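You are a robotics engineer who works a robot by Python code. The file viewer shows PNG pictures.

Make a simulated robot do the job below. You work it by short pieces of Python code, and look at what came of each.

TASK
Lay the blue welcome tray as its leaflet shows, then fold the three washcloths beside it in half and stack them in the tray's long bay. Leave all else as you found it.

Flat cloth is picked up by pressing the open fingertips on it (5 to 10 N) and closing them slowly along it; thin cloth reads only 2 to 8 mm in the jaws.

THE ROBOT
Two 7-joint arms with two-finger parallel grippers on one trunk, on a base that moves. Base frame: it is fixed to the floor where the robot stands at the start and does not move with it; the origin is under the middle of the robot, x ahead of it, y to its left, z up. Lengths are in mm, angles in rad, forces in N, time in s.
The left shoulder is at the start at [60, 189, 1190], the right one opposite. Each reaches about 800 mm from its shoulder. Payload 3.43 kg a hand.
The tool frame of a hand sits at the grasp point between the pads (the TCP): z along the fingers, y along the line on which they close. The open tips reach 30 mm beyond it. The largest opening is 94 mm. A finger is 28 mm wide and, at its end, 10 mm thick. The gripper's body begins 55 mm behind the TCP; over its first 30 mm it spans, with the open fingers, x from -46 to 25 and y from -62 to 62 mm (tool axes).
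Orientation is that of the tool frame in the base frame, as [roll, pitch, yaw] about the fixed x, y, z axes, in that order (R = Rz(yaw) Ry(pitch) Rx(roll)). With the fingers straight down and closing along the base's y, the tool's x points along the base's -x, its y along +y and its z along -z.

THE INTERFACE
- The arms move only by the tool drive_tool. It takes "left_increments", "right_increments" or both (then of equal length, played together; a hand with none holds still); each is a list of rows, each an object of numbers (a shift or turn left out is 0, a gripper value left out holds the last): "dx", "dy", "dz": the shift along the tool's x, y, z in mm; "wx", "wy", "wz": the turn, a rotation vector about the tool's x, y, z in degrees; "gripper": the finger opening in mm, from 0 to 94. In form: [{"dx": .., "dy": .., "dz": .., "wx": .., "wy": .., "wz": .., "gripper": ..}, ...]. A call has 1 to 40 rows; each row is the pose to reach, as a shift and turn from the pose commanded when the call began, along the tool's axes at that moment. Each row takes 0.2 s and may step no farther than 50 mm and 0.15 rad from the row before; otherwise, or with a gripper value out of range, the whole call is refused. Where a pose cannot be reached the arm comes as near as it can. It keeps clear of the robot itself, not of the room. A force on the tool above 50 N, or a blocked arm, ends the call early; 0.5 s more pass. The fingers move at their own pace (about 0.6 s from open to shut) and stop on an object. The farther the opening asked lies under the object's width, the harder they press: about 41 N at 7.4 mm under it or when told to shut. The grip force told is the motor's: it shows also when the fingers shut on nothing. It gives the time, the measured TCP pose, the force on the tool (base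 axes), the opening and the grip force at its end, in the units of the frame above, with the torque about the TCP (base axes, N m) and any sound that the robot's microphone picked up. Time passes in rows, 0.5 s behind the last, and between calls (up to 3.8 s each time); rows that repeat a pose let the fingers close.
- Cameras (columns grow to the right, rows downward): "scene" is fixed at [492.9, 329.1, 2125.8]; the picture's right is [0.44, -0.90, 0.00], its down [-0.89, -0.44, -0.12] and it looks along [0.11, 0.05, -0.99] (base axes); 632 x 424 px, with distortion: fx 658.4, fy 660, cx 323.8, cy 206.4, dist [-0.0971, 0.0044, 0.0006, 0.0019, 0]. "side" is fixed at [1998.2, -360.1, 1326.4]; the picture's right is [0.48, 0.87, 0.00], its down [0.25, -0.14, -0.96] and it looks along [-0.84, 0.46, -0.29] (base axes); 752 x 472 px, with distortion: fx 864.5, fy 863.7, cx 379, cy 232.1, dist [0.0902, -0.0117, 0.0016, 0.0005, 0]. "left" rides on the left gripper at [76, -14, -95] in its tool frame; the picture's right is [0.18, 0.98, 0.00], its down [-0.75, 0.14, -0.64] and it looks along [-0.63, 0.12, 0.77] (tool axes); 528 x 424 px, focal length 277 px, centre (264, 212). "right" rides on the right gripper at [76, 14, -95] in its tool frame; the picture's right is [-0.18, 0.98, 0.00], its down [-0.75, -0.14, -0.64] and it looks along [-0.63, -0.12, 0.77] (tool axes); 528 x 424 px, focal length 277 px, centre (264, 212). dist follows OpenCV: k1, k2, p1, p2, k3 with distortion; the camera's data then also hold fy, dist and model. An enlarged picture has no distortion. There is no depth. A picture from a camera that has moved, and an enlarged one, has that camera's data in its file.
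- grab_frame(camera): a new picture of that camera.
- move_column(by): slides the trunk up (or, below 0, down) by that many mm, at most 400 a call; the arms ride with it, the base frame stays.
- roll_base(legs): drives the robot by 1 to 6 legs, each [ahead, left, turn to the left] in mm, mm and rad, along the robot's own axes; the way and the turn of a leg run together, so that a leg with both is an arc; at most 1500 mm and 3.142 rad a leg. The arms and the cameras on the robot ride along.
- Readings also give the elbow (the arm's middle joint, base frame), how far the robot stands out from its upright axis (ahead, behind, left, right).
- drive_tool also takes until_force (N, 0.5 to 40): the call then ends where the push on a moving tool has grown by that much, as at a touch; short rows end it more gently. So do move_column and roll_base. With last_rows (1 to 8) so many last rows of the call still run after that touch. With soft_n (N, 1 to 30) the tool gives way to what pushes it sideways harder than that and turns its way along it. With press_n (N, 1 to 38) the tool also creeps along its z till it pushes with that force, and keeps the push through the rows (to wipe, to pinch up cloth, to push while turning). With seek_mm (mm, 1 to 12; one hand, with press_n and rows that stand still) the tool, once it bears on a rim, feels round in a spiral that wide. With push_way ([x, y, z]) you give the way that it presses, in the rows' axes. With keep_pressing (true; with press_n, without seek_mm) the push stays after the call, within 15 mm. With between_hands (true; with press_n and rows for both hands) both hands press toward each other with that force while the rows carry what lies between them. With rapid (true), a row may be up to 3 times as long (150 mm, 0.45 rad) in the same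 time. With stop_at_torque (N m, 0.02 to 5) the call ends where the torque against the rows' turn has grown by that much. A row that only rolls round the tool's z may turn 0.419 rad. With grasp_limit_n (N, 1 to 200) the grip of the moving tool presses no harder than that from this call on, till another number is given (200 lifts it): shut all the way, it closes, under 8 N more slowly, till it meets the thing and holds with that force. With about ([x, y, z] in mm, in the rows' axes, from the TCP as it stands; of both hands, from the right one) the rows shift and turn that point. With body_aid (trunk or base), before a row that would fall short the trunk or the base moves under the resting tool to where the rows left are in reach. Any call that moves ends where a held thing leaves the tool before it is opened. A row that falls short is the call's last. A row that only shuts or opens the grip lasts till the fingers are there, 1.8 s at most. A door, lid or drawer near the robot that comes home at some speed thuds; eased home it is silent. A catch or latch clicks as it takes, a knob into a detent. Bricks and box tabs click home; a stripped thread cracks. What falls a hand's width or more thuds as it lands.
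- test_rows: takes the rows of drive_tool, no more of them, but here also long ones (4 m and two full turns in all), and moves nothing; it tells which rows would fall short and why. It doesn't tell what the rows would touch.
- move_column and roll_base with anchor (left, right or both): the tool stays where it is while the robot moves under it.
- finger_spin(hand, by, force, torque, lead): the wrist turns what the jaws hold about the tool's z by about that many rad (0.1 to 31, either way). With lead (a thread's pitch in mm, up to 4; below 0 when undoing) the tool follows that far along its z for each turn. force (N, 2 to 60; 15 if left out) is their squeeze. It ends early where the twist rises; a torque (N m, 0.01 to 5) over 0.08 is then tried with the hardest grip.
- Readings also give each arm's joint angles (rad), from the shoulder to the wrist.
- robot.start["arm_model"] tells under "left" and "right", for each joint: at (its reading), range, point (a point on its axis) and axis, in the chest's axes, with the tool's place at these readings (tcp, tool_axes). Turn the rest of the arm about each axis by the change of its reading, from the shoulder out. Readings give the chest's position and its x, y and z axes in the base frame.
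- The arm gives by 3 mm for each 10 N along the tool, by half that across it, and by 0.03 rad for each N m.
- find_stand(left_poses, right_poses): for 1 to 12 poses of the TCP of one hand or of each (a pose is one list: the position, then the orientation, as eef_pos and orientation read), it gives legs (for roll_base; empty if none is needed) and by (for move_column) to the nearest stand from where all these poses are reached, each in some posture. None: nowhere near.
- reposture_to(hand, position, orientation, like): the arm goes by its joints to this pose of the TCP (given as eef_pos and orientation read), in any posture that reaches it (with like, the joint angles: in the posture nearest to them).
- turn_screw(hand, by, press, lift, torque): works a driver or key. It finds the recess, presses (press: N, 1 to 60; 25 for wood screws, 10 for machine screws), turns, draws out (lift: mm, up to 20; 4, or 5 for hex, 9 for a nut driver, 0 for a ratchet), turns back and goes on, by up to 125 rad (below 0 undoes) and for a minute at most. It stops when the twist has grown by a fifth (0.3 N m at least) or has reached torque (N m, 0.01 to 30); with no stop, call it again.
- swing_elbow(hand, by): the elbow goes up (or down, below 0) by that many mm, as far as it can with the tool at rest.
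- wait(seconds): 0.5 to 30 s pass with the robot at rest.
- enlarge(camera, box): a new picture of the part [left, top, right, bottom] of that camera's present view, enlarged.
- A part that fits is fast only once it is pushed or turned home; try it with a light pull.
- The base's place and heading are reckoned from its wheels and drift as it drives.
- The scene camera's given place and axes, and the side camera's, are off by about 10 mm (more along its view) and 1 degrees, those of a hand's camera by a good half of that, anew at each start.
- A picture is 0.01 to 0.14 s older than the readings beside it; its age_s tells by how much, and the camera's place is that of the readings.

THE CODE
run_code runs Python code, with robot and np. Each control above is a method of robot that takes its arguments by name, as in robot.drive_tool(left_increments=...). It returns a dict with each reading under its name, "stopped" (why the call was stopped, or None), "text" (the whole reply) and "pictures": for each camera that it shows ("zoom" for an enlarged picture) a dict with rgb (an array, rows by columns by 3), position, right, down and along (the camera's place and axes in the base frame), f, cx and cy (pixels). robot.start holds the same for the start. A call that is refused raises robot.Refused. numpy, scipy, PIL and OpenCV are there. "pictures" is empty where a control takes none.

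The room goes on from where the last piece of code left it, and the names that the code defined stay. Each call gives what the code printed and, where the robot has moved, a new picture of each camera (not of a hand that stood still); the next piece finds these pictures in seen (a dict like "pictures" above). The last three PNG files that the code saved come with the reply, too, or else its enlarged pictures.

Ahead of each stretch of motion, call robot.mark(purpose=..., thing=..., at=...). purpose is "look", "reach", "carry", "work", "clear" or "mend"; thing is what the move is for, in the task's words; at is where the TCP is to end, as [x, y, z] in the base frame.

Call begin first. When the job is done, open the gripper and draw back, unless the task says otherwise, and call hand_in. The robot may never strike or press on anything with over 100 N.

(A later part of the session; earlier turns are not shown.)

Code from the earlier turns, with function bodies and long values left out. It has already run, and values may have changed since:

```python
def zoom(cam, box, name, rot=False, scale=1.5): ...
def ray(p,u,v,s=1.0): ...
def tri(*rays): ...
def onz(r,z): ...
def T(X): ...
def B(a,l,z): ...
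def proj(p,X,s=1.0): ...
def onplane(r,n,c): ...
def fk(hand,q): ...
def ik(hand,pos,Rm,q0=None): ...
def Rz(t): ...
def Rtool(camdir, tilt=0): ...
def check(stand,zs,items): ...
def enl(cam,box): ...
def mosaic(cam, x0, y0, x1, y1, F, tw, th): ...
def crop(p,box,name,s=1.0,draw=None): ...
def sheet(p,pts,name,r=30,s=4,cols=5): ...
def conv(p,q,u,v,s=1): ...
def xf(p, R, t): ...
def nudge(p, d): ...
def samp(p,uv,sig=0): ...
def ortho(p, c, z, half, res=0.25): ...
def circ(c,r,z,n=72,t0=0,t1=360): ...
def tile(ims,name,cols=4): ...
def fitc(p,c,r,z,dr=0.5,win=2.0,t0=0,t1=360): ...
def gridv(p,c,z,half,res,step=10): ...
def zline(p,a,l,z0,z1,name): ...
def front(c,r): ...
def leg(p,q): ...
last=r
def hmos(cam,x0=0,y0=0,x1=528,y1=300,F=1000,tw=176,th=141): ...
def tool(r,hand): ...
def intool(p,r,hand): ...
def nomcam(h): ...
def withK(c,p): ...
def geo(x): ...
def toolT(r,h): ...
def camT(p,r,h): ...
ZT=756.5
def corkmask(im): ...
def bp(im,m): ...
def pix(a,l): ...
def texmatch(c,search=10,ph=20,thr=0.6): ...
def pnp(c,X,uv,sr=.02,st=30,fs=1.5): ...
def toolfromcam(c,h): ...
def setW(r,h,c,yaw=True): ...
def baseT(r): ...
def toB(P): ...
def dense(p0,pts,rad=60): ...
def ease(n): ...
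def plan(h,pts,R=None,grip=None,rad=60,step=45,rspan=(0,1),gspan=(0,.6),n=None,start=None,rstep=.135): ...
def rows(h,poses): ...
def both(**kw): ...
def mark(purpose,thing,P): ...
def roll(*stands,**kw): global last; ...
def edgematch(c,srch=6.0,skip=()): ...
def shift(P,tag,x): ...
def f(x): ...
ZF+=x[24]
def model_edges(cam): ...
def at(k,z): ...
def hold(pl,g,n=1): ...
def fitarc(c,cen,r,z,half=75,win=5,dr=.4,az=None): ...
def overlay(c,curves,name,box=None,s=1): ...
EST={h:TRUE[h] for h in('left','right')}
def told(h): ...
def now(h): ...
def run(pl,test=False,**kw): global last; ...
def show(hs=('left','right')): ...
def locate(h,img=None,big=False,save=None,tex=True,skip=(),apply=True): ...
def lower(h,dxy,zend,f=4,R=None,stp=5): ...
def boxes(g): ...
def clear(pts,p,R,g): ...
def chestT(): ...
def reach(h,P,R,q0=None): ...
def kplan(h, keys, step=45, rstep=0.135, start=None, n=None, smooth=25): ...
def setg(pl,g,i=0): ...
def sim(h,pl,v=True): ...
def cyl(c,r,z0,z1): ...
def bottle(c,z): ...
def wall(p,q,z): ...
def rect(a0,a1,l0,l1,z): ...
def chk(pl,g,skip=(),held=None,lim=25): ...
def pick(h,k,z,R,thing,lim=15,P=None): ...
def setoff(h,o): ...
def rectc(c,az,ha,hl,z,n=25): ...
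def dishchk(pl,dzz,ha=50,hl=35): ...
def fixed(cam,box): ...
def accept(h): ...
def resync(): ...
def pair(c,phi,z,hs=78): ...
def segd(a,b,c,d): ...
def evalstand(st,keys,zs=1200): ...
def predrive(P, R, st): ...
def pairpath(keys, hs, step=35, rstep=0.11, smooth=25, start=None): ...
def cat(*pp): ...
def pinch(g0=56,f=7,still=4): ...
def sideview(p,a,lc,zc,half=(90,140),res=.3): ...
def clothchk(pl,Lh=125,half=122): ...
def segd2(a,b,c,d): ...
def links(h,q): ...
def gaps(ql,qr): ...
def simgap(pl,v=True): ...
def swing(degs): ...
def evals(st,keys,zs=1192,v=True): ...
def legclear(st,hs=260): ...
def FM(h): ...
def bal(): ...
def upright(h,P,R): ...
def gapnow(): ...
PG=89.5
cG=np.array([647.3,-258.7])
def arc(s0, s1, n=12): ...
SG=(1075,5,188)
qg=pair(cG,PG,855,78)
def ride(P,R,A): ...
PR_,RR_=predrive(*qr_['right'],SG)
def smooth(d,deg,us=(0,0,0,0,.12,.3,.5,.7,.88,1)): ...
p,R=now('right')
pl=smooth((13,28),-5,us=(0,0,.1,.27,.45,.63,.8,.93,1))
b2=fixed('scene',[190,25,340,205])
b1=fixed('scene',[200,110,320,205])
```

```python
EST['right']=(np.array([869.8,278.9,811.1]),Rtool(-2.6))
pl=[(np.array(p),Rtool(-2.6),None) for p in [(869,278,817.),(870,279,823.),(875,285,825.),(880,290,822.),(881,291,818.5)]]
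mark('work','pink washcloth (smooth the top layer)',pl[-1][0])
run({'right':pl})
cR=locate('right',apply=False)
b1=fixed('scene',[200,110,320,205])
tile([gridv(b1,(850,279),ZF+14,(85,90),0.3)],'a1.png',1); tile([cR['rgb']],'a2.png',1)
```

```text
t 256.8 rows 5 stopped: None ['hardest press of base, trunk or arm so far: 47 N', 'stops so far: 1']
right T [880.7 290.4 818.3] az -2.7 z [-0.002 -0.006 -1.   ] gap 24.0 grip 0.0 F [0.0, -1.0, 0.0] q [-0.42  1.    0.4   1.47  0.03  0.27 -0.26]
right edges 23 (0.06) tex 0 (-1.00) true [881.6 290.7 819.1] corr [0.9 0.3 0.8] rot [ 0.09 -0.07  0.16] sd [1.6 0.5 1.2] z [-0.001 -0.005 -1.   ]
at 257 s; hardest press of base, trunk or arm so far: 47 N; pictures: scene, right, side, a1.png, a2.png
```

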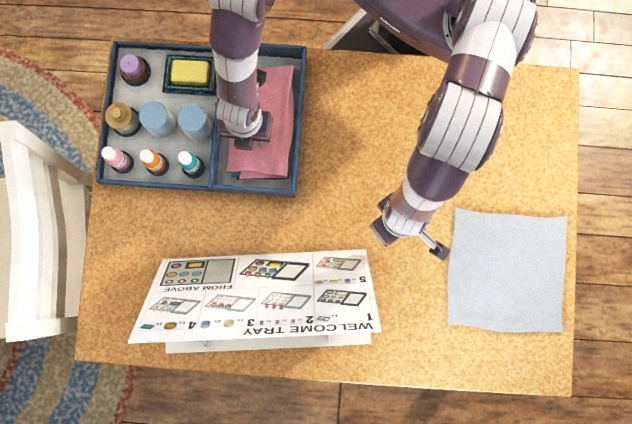

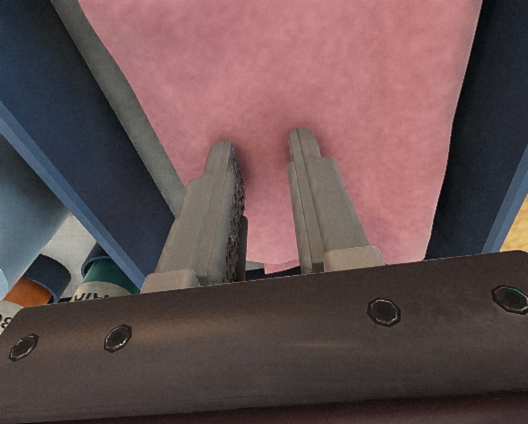

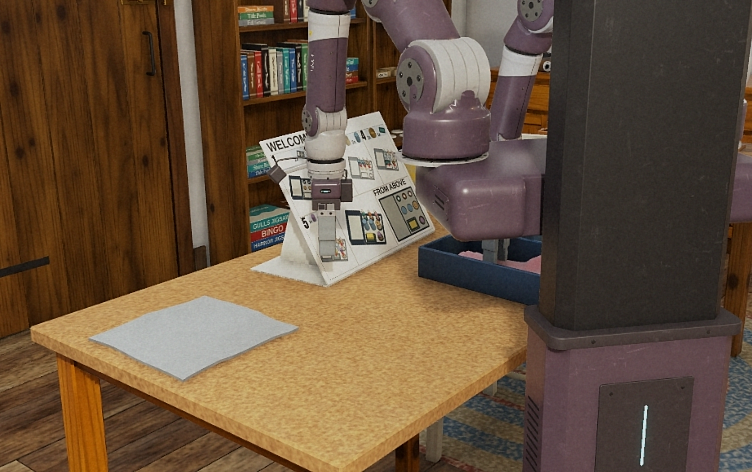

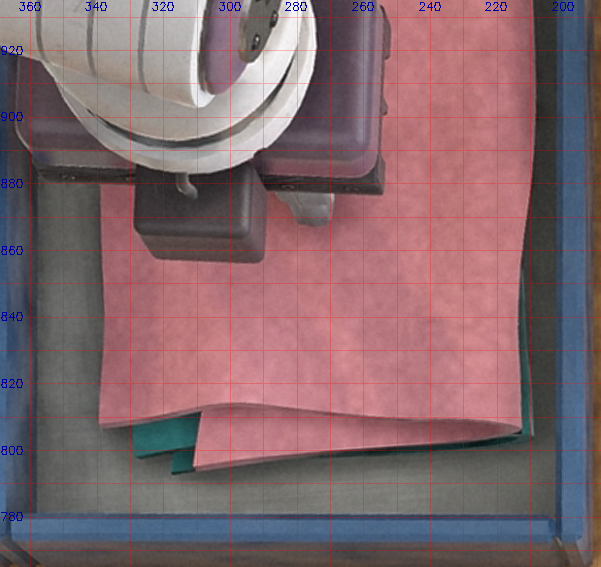

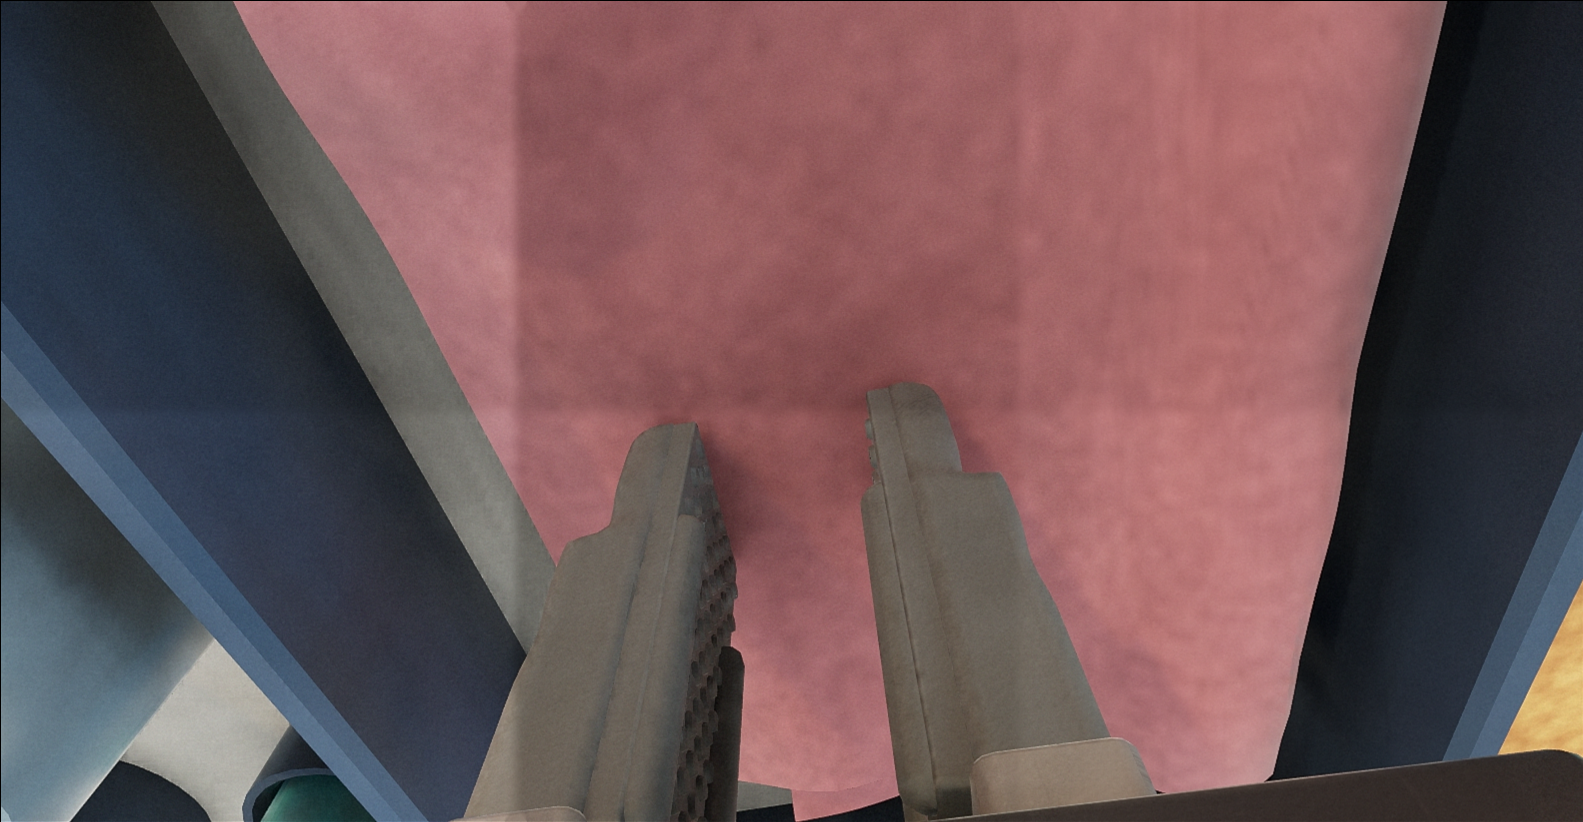

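```python
p,R=now('right'); p=np.array([880.7,290.4,818.3]); EST['right']=(p,R)
pl=[(np.r_[p[:2]+np.array([-7,-15])*u,z],Rz(2*u)@R,None) for u,z in [(0,816.5),(0.05,815.8),(.22,815.8),(.42,815.8),(.62,815.8),(.82,815.8),(1,815.8)]]
mark('work','pink washcloth (smooth the top layer)',pl[-1][0])
run({'right':pl})
b1_=fixed('scene',[200,110,320,205])
tile([gridv(b1,(850,279),ZF+14,(85,90),0.3),gridv(b1_,(850,279),ZF+14,(85,90),0.3)],'a1.png',2)
```

```text
t 258.6 rows 7 stopped: None ['hardest press of base, trunk or arm so far: 47 N', 'stops so far: 1']
right T [873.9 275.8 815.7] az -1.0 z [ 0.006 -0.004 -1.   ] gap 24.0 grip 0.0 F [0.2, 1.1, 1.2] q [-0.46  1.01  0.39  1.45  0.01  0.29 -0.23]
at 259 s; hardest press of base, trunk or arm so far: 47 N; pictures: scene, right, side, a1.png
```

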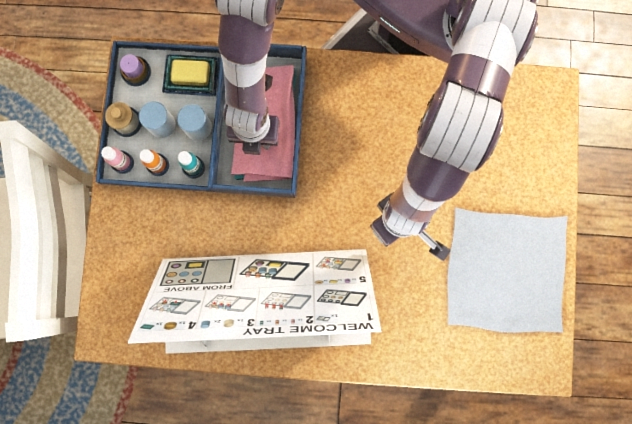

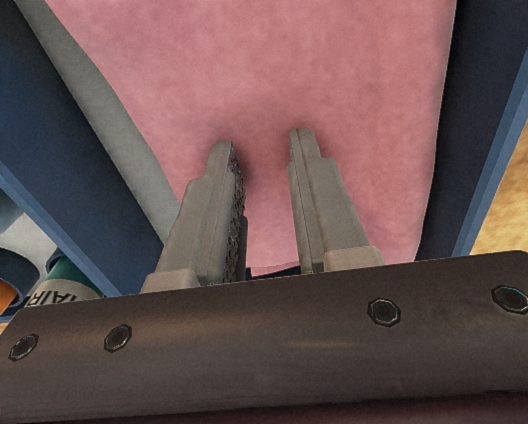

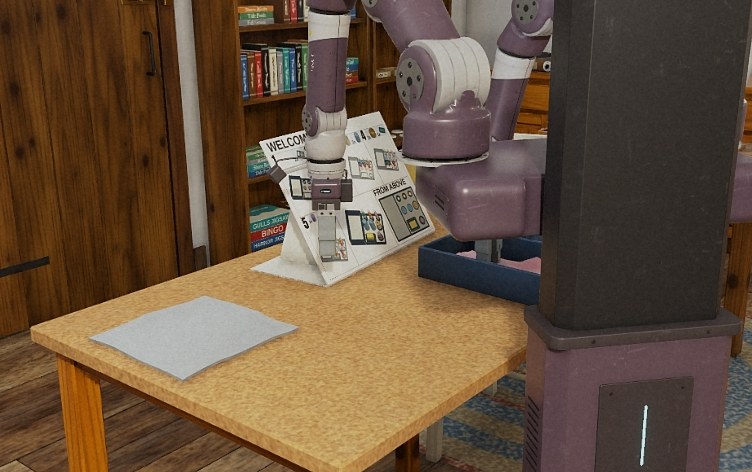

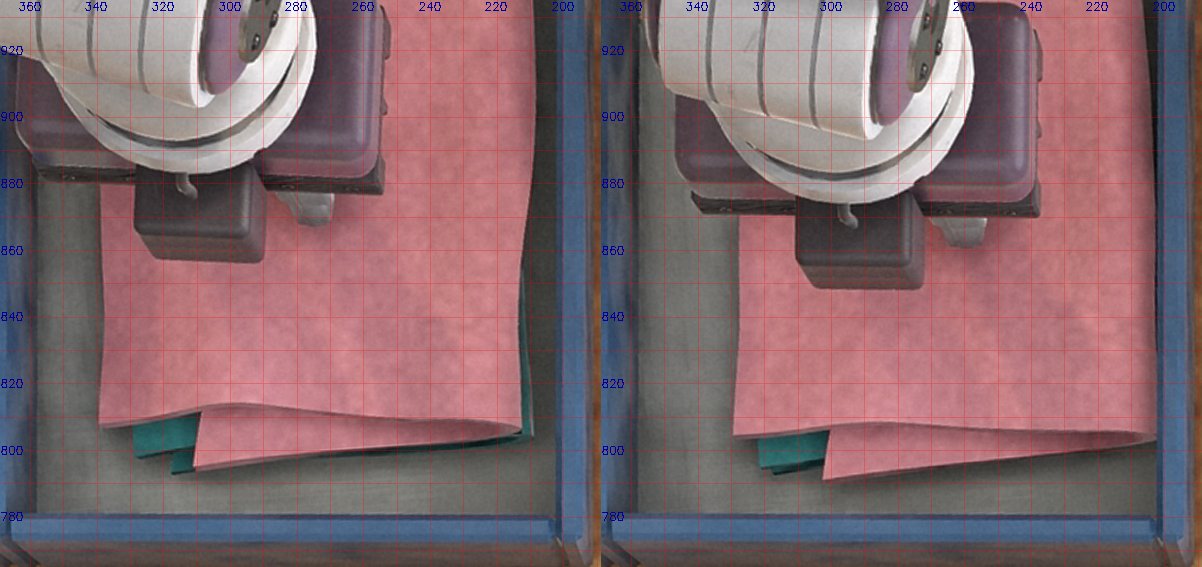

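```python
p,R=now('right')
pl=[(np.r_[p[:2]+np.array([-7,-14])*u,z],Rz(1*u)@R,None) for u,z in [(0,816.7),(.15,816.7),(.35,816.8),(.55,816.9),(.75,817.),(.9,817.),(1,817.)]]
run({'right':pl})
b1=b1_; b1_=fixed('scene',[200,110,320,205])
tile([gridv(b1,(850,279),ZF+14,(85,90),0.3),gridv(b1_,(850,279),ZF+14,(85,90),0.3)],'a1.png',2)
```

```text
t 260.5 rows 7 stopped: None ['hardest press of base, trunk or arm so far: 47 N', 'stops so far: 1']
right T [866.7 261.9 816.3] az -0.1 z [ 0.002 -0.002 -1.   ] gap 24.0 grip 0.1 F [0.1, 0.8, 0.8] q [-0.5   1.02  0.39  1.44  0.    0.3  -0.2 ]
at 260 s; hardest press of base, trunk or arm so far: 47 N; pictures: scene, right, side, a1.png
```

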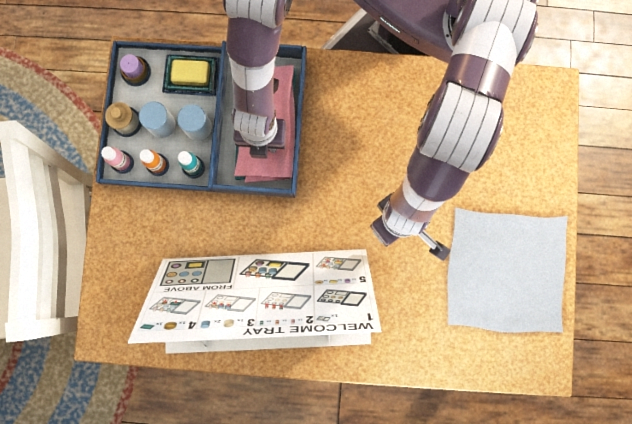

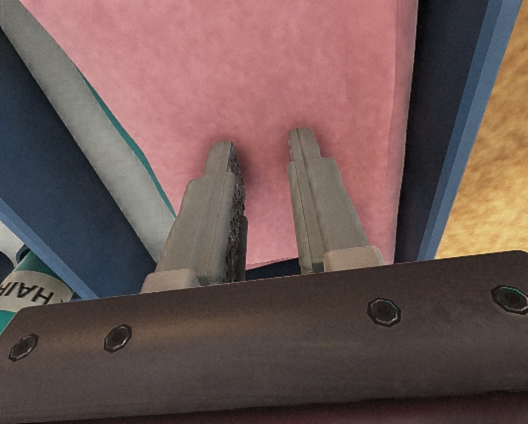

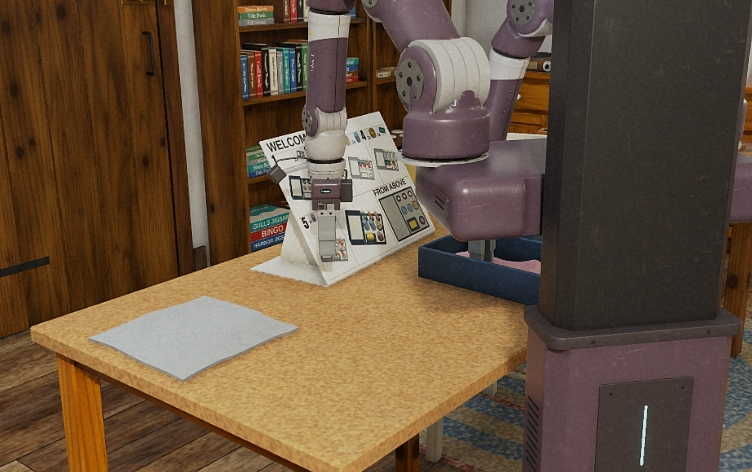

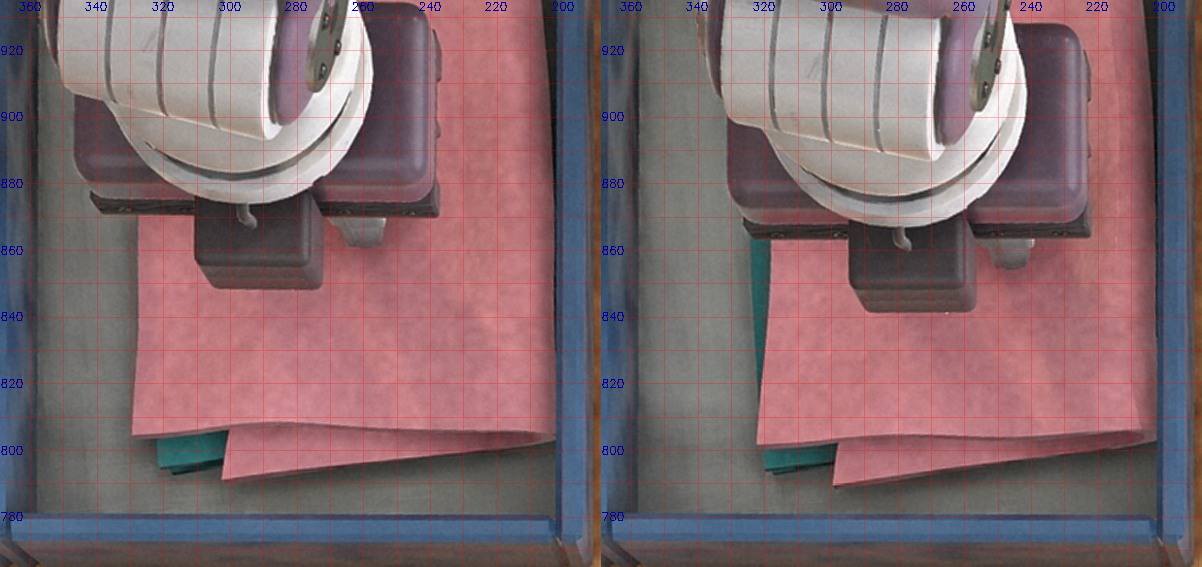

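```python
p,R=now('right')
pl=[(np.r_[p[:2]+np.array([-9,-11])*u,z],Rz(1*u)@R,None) for u,z in [(.12,817.4),(.3,817.5),(.5,817.6),(.7,817.7),(.88,817.8),(1,817.8)]]
mark('work','pink washcloth (smooth the top layer)',pl[-1][0])
run({'right':pl})
b1=b1_; b1_=fixed('scene',[200,110,320,205])
tile([gridv(b1,(850,279),ZF+14,(85,90),0.3),gridv(b1_,(850,279),ZF+14,(85,90),0.3)],'a1.png',2)
tile([fixed('side',[430,215,550,300])['rgb']],'a2.png',1)
```

```text
t 262.0 rows 6 stopped: None ['hardest press of base, trunk or arm so far: 47 N', 'stops so far: 1']
right T [857.3 250.3 817.3] az 1.0 z [ 0.007 -0.    -1.   ] gap 24.0 grip 0.0 F [0.2, 0.1, 0.3] q [-0.53  1.03  0.37  1.41 -0.    0.33 -0.18]
at 262 s; hardest press of base, trunk or arm so far: 47 N; pictures: scene, right, side, a1.png, a2.png
```

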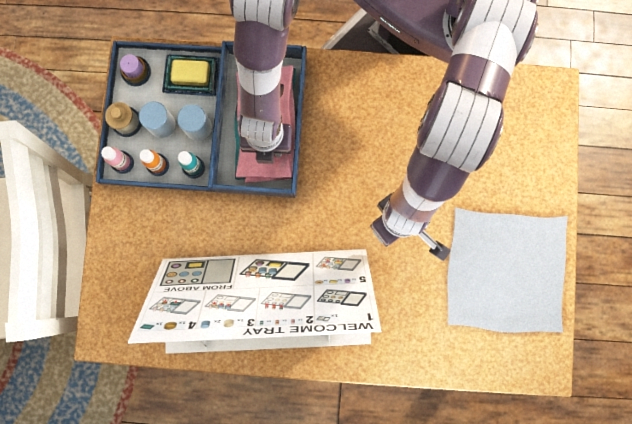

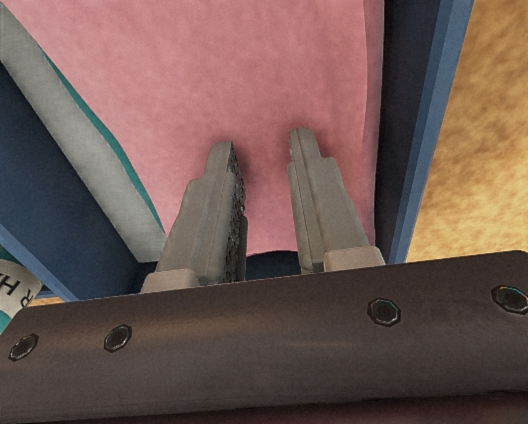

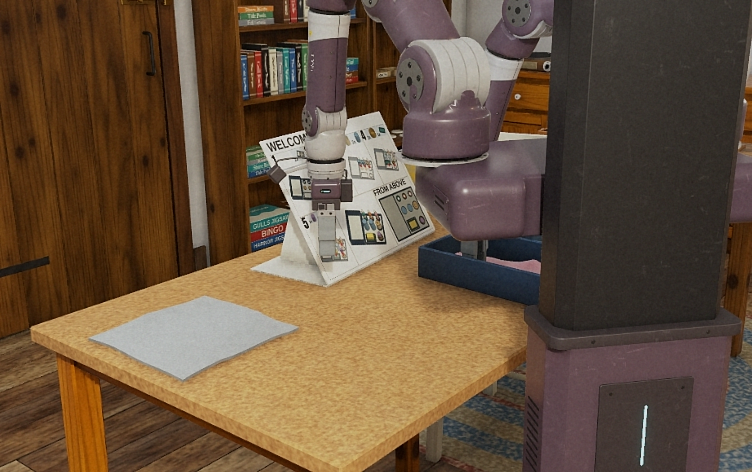

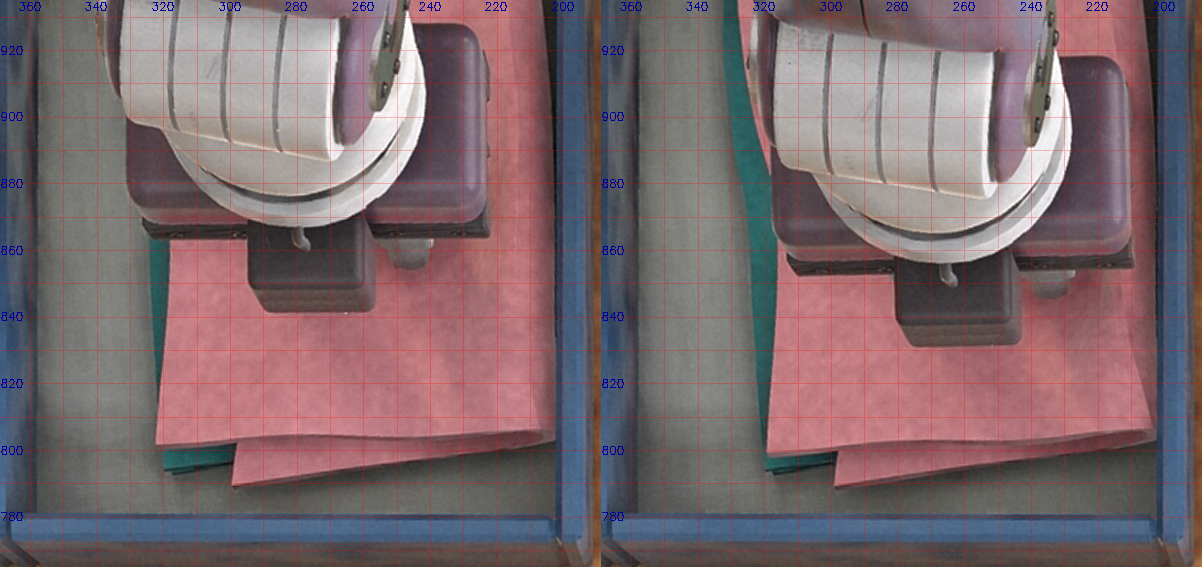

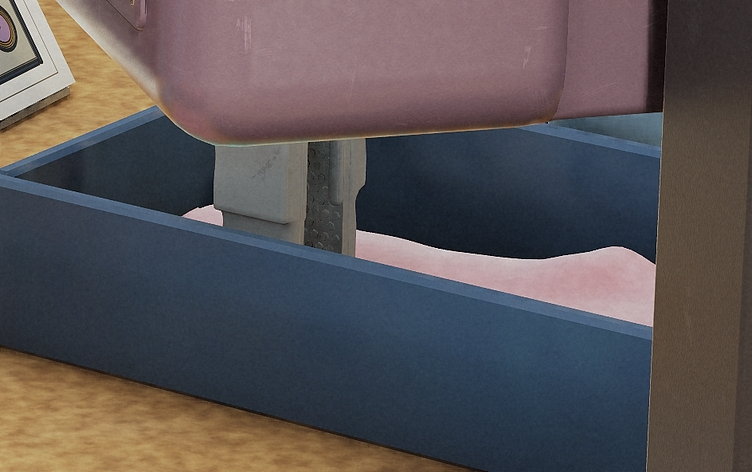

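```python
p,R=now('right')
pl=plan('right',[(p[0],p[1],888),PR_],R=RR_,grip=56,rad=35,step=36,rspan=(.3,1),gspan=(.35,1))
simgap({'right':pl}); chk(pl[:3],24); chk(pl[2:],56)
print([ (x[0].round(0).tolist(),x[2]) for x in pl])
mark('reach','grey washcloth',qg['right'][0])
run({'right':pl})
b2=fixed('scene',[190,25,340,205])
tile([gridv(b2,(922,279),ZF+14,(160,90),0.35)],'a1.png',1)
tile([fixed('side',[430,215,550,300])['rgb']],'a2.png',1)
```

```text
arm gap [298 294 281 258 235 212 191 178 171]
 jL [ 0.37  0.73  0.35  1.92 -0.01  0.15 -2.09] jR [-0.86  0.89  0.33  1.47 -0.    0.45 -0.56] max j6 0.15 0.45
clearance {'bay': (21.1, 0)}
clearance {}
[([858.0, 250.0, 829.0], None), ([858.0, 250.0, 853.0], None), ([856.0, 239.0, 882.0], None), ([853.0, 213.0, 887.0], 56), ([850.0, 187.0, 887.0], 56), ([847.0, 161.0, 886.0], 56), ([844.0, 135.0, 886.0], 56), ([842.0, 118.0, 885.0], 56), ([841.0, 109.0, 885.0], 56)]
t 264.4 rows 9 stopped: None ['hardest press of base, trunk or arm so far: 47 N', 'stops so far: 1']
right T [840.4 108.7 884.5] az 41.1 z [ 0.003  0.001 -1.   ] gap 56.0 grip 0.1 F [-0.2, -0.3, -0.4] q [-0.86  0.88  0.34  1.47 -0.    0.46 -0.55]
at 264 s; hardest press of base, trunk or arm so far: 47 N; pictures: scene, right, side, a1.png, a2.png
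```

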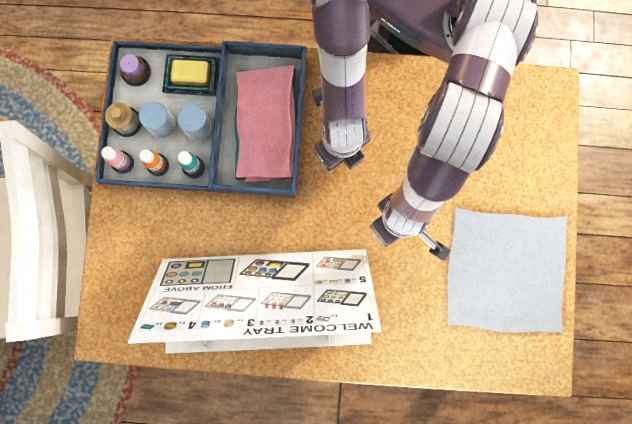

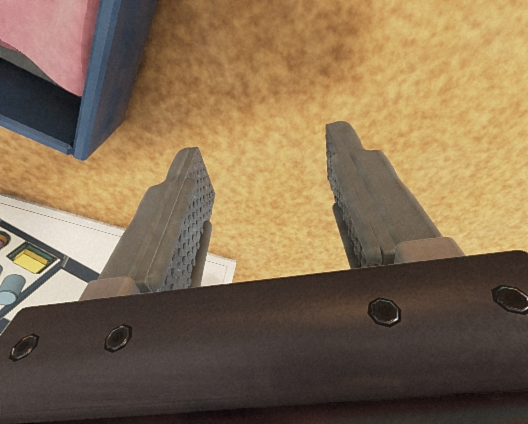

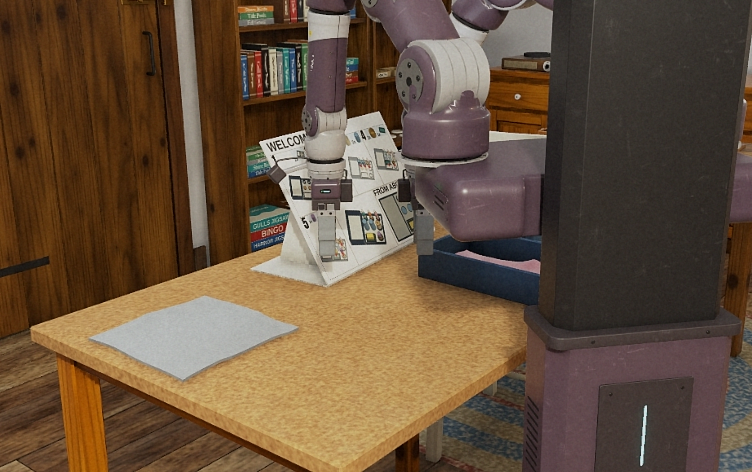

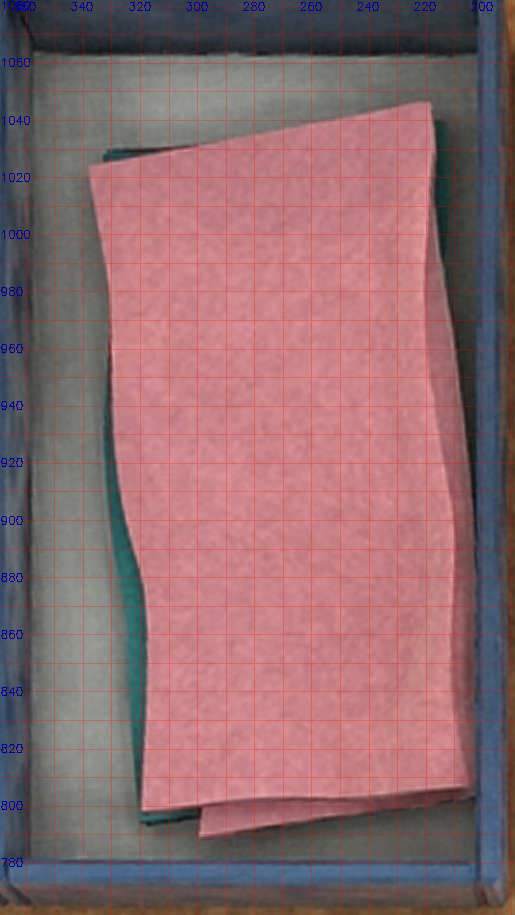

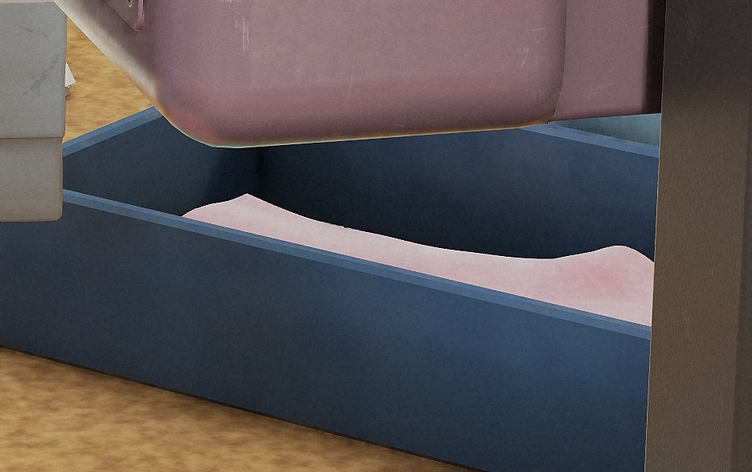

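```python
A=arc(baseT(last),SG)
chk(ride(*told('left'),A),56,lim=100); chk(ride(*told('right'),A),56,lim=100)
roll(SG); resync()
cL=locate('left',big=True,apply=False); cR=locate('right',big=True,apply=False)
tile([gridv(cL,cG,ZT+3,150,0.5),gridv(cR,cG,ZT+3,150,0.5)],'a1.png',2)
```

```text
clearance {'leaf': (54.4, 0)}
clearance {'bay': (57.2, 0)}
None [1079.9    7.   188.6] ['robot x, y, heading: [1021.6, 405.0, -2.61]', 'hardest press of base, trunk or arm so far: 47 N', 'stops so far: 1']
left T [ 752.  -356.1  885.3] az -90.6 z [ 0.011  0.004 -1.   ] gap 56.0 grip 0.1 F [-0.6, -0.1, 0.2] q [ 0.37  0.73  0.35  1.92 -0.02  0.15 -2.09]
right T [ 753.9 -184.8  884.7] az 89.7 z [ 0.002  0.004 -1.   ] gap 56.0 grip 0.2 F [0.2, -0.2, -0.5] q [-0.86  0.88  0.34  1.47 -0.    0.46 -0.55]
left edges 0 (-1.00) tex 164 (0.13) true [ 757.1 -362.   885.1] corr [ 5.1 -5.9 -0.2] rot [-0.36  0.54  0.4 ] sd [0.1 0.1 0.1] z [ 0.001 -0.002 -1.   ]
right edges 0 (-1.00) tex 108 (0.10) true [ 758.6 -188.5  884.2] corr [ 4.7 -3.7 -0.5] rot [-0.35  0.37  0.33] sd [0.2 0.3 0.3] z [-0.005 -0.002 -1.   ]
at 267 s; hardest press of base, trunk or arm so far: 47 N; pictures: scene, right, left, side, a1.png
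```

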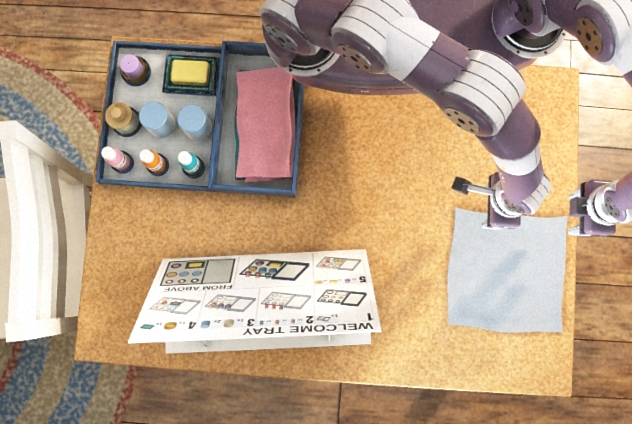

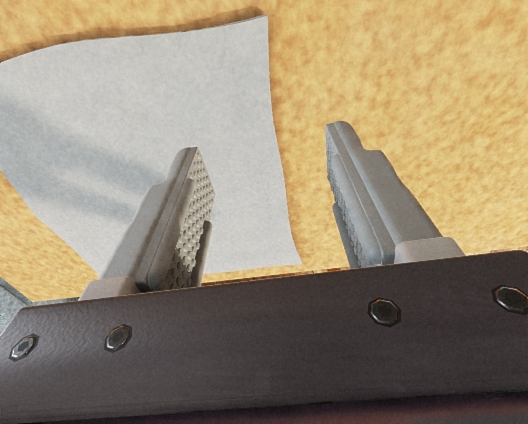

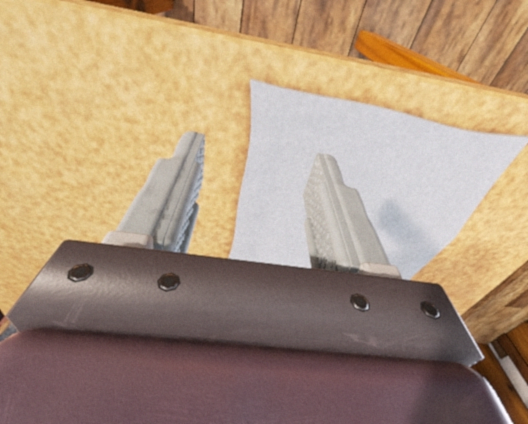

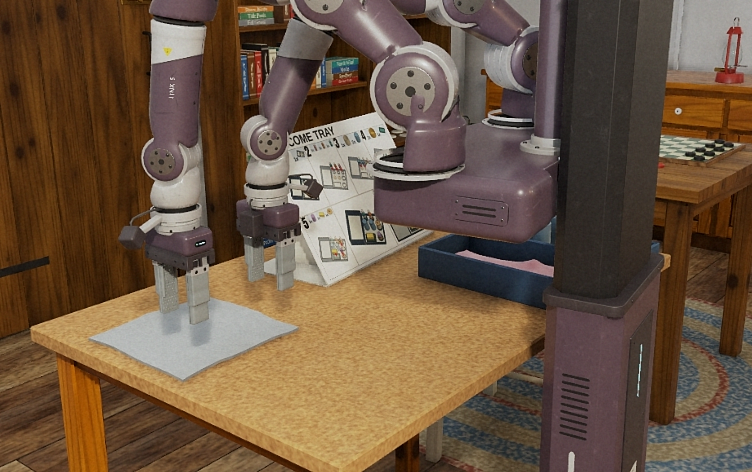

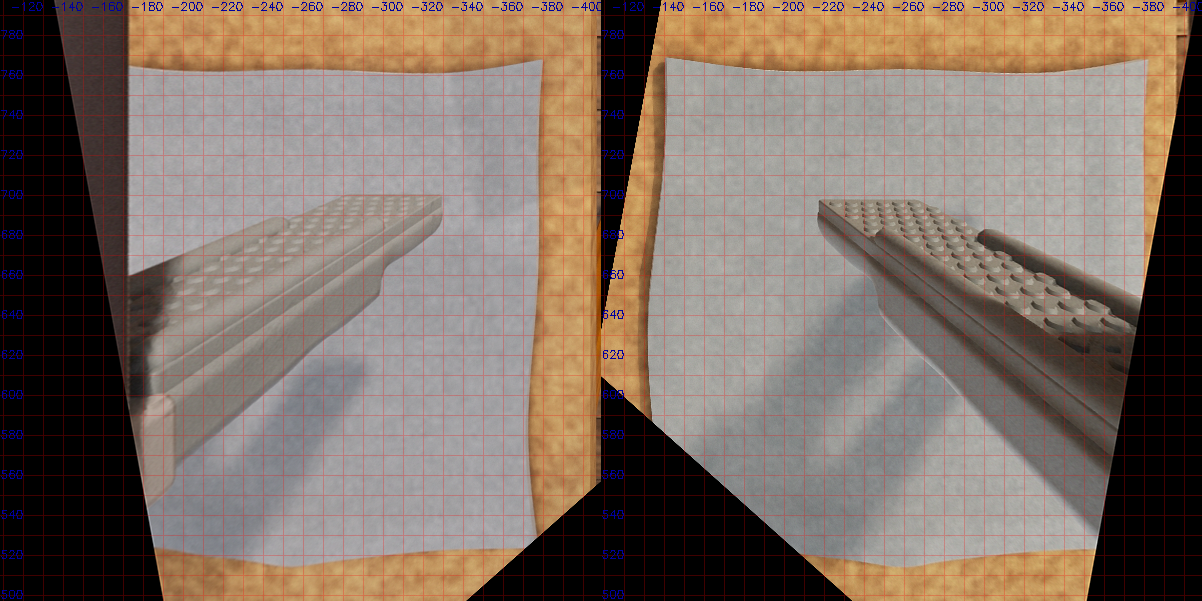

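```python
accept('left'); accept('right')
q={'right':(np.array([643.8,-180.7,794.5]),Rtool(PG)),'left':(np.array([637.2,-336.7,794.5]),Rtool(PG+180))}
pl=both(**{h:dict(pts=[q[h][0]+[12,0,38],q[h][0]],R=q[h][1],rad=25,step=26,rspan=(0,.6)) for h in q})
simgap(pl); chk(pl['right'],56,lim=80); run(pl,test=True)
mark('reach','grey washcloth',q['right'][0])
run(pl)
cL=locate('left',apply=False); cR=locate('right',apply=False)
tile([gridv(cL,cG,ZT+6,150,0.5),gridv(cR,cG,ZT+6,150,0.5)],'a1.png',2)
```

```text
arm gap [170 168 164 161 158 155 153 153 153]
 jL [ 0.18  1.19  0.21  1.39  0.    0.34 -1.91] jR [-0.66  1.35  0.19  0.99 -0.    0.61 -0.75] max j6 0.34 0.61
clearance {}
9 rows: every row is in reach
t 269.2 rows 9 stopped: None ['hardest press of base, trunk or arm so far: 47 N', 'stops so far: 1']
right T [ 644.  -179.3  793.9] az 89.3 z [ 0.008  0.005 -1.   ] gap 56.0 grip 0.0 F [0.3, 0.1, -0.3] q [-0.66  1.34  0.2   1.    0.    0.62 -0.75]
left T [ 637.6 -335.3  793.8] az -91.1 z [ 0.011  0.004 -1.   ] gap 56.0 grip 0.0 F [0.4, -0.2, 0.8] q [ 0.18  1.18  0.23  1.39 -0.    0.35 -1.92]
left edges 0 (-1.00) tex 62 (0.33) true [ 636.7 -335.9  794.6] corr [-0.9 -0.6  0.8] rot [-0.2   0.48  0.31] sd [0.2 0.3 0.3] z [ 0.002  0.    -1.   ]
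right edges 0 (-1.00) tex 18 (0.23) true [ 643.1 -179.4  794.7] corr [-0.9 -0.1  0.9] rot [-0.19  0.32  0.23] sd [0.7 0.8 0.7] z [ 0.002  0.002 -1.   ]
at 269 s; hardest press of base, trunk or arm so far: 47 N; pictures: scene, right, left, side, a1.png
```

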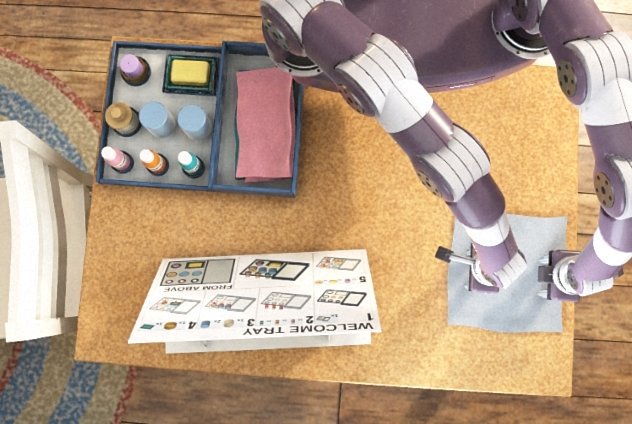

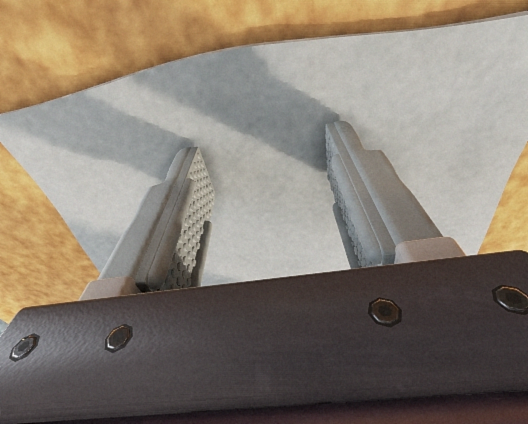

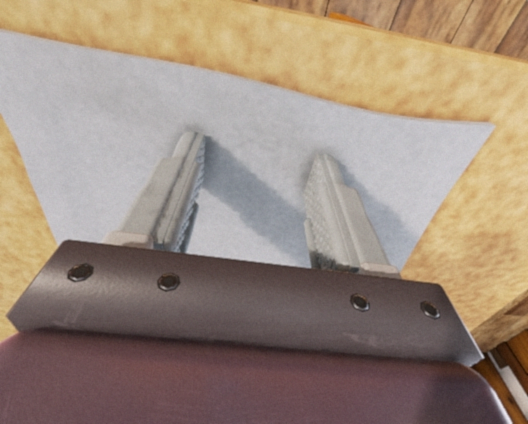

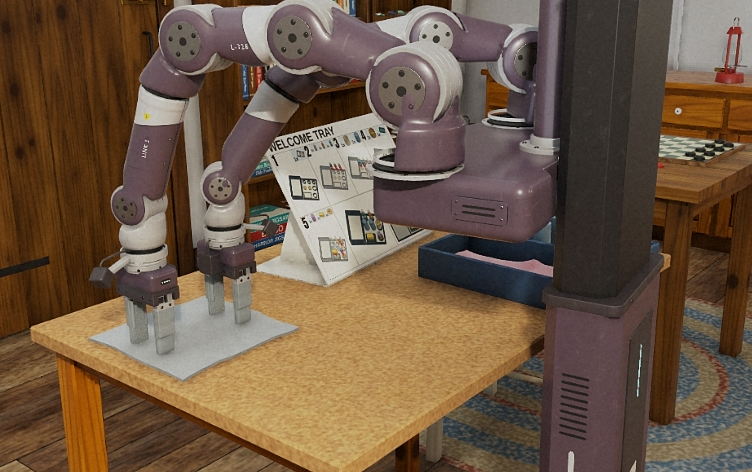

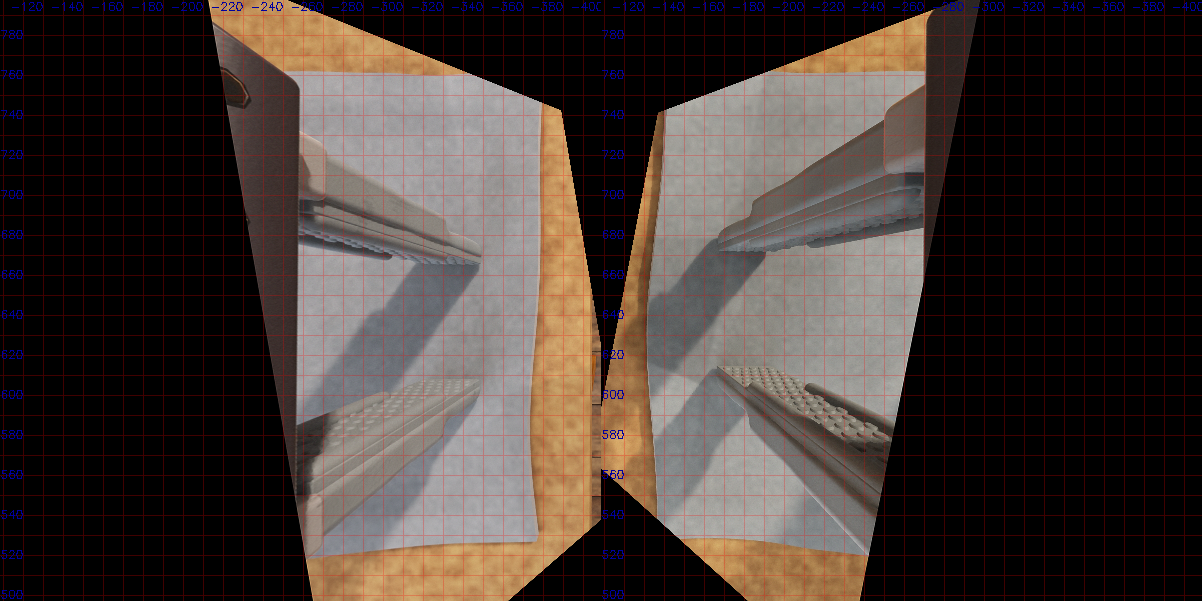

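```python
accept('left'); accept('right')
for h in q: EST[h]=(now(h)[0],q[h][1])
Z0={h:FM(h) for h in q}
mark('reach','grey washcloth (pinch)',q['right'][0])
pinch(56,8,4); bal()
gk=fixed('scene',[420,195,600,345]); 
cL=locate('left',apply=False); cR=locate('right',apply=False)
tile([gridv(gk,cG,ZT+5,150,0.55),gridv(cL,cG,ZT+6,150,0.55),gridv(cR,cG,ZT+6,150,0.55)],'a1.png',3)
```

```text
t 277.1 rows 13 stopped: None ['hardest press of base, trunk or arm so far: 47 N', 'stops so far: 1']
right T [ 642.9 -180.6  793. ] az 89.2 z [-0.002  0.001 -1.   ] gap 7.6 grip 12.5 F [-0.4, -1.2, 7.9] q [-0.66  1.35  0.2   0.98 -0.    0.61 -0.75]
left T [ 638.4 -335.6  793.2] az -91.2 z [ 0.013  0.005 -1.   ] gap 6.4 grip 12.6 F [4.4, 0.5, 8.2] q [ 0.18  1.19  0.23  1.38 -0.    0.36 -1.92]
right F [-1.1 -0.9  8.2] M [ 0.082  0.097 -0.01 ] centre of pressure a,l [-7.6 13.4]
left F [ 4.  -0.8  7.4] M [-0.065 -0.082 -0.02 ] centre of pressure a,l [-5.1 -5.4]
left edges 0 (-1.00) tex 67 (0.33) true [ 638.4 -335.4  793. ] corr [-0.   0.2 -0.2] rot [-0.27  0.5   0.37] sd [0.1 0.2 0.2] z [ 0.004  0.    -1.   ]
right edges 0 (-1.00) tex 16 (0.18) true [ 641.6 -180.4  793. ] corr [-1.2  0.1  0. ] rot [-0.08  0.18  0.48] sd [0.8 0.7 0.5] z [-0.005 -0.    -1.   ]
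at 277 s; hardest press of base, trunk or arm so far: 47 N; pictures: scene, right, left, side, a1.png
```

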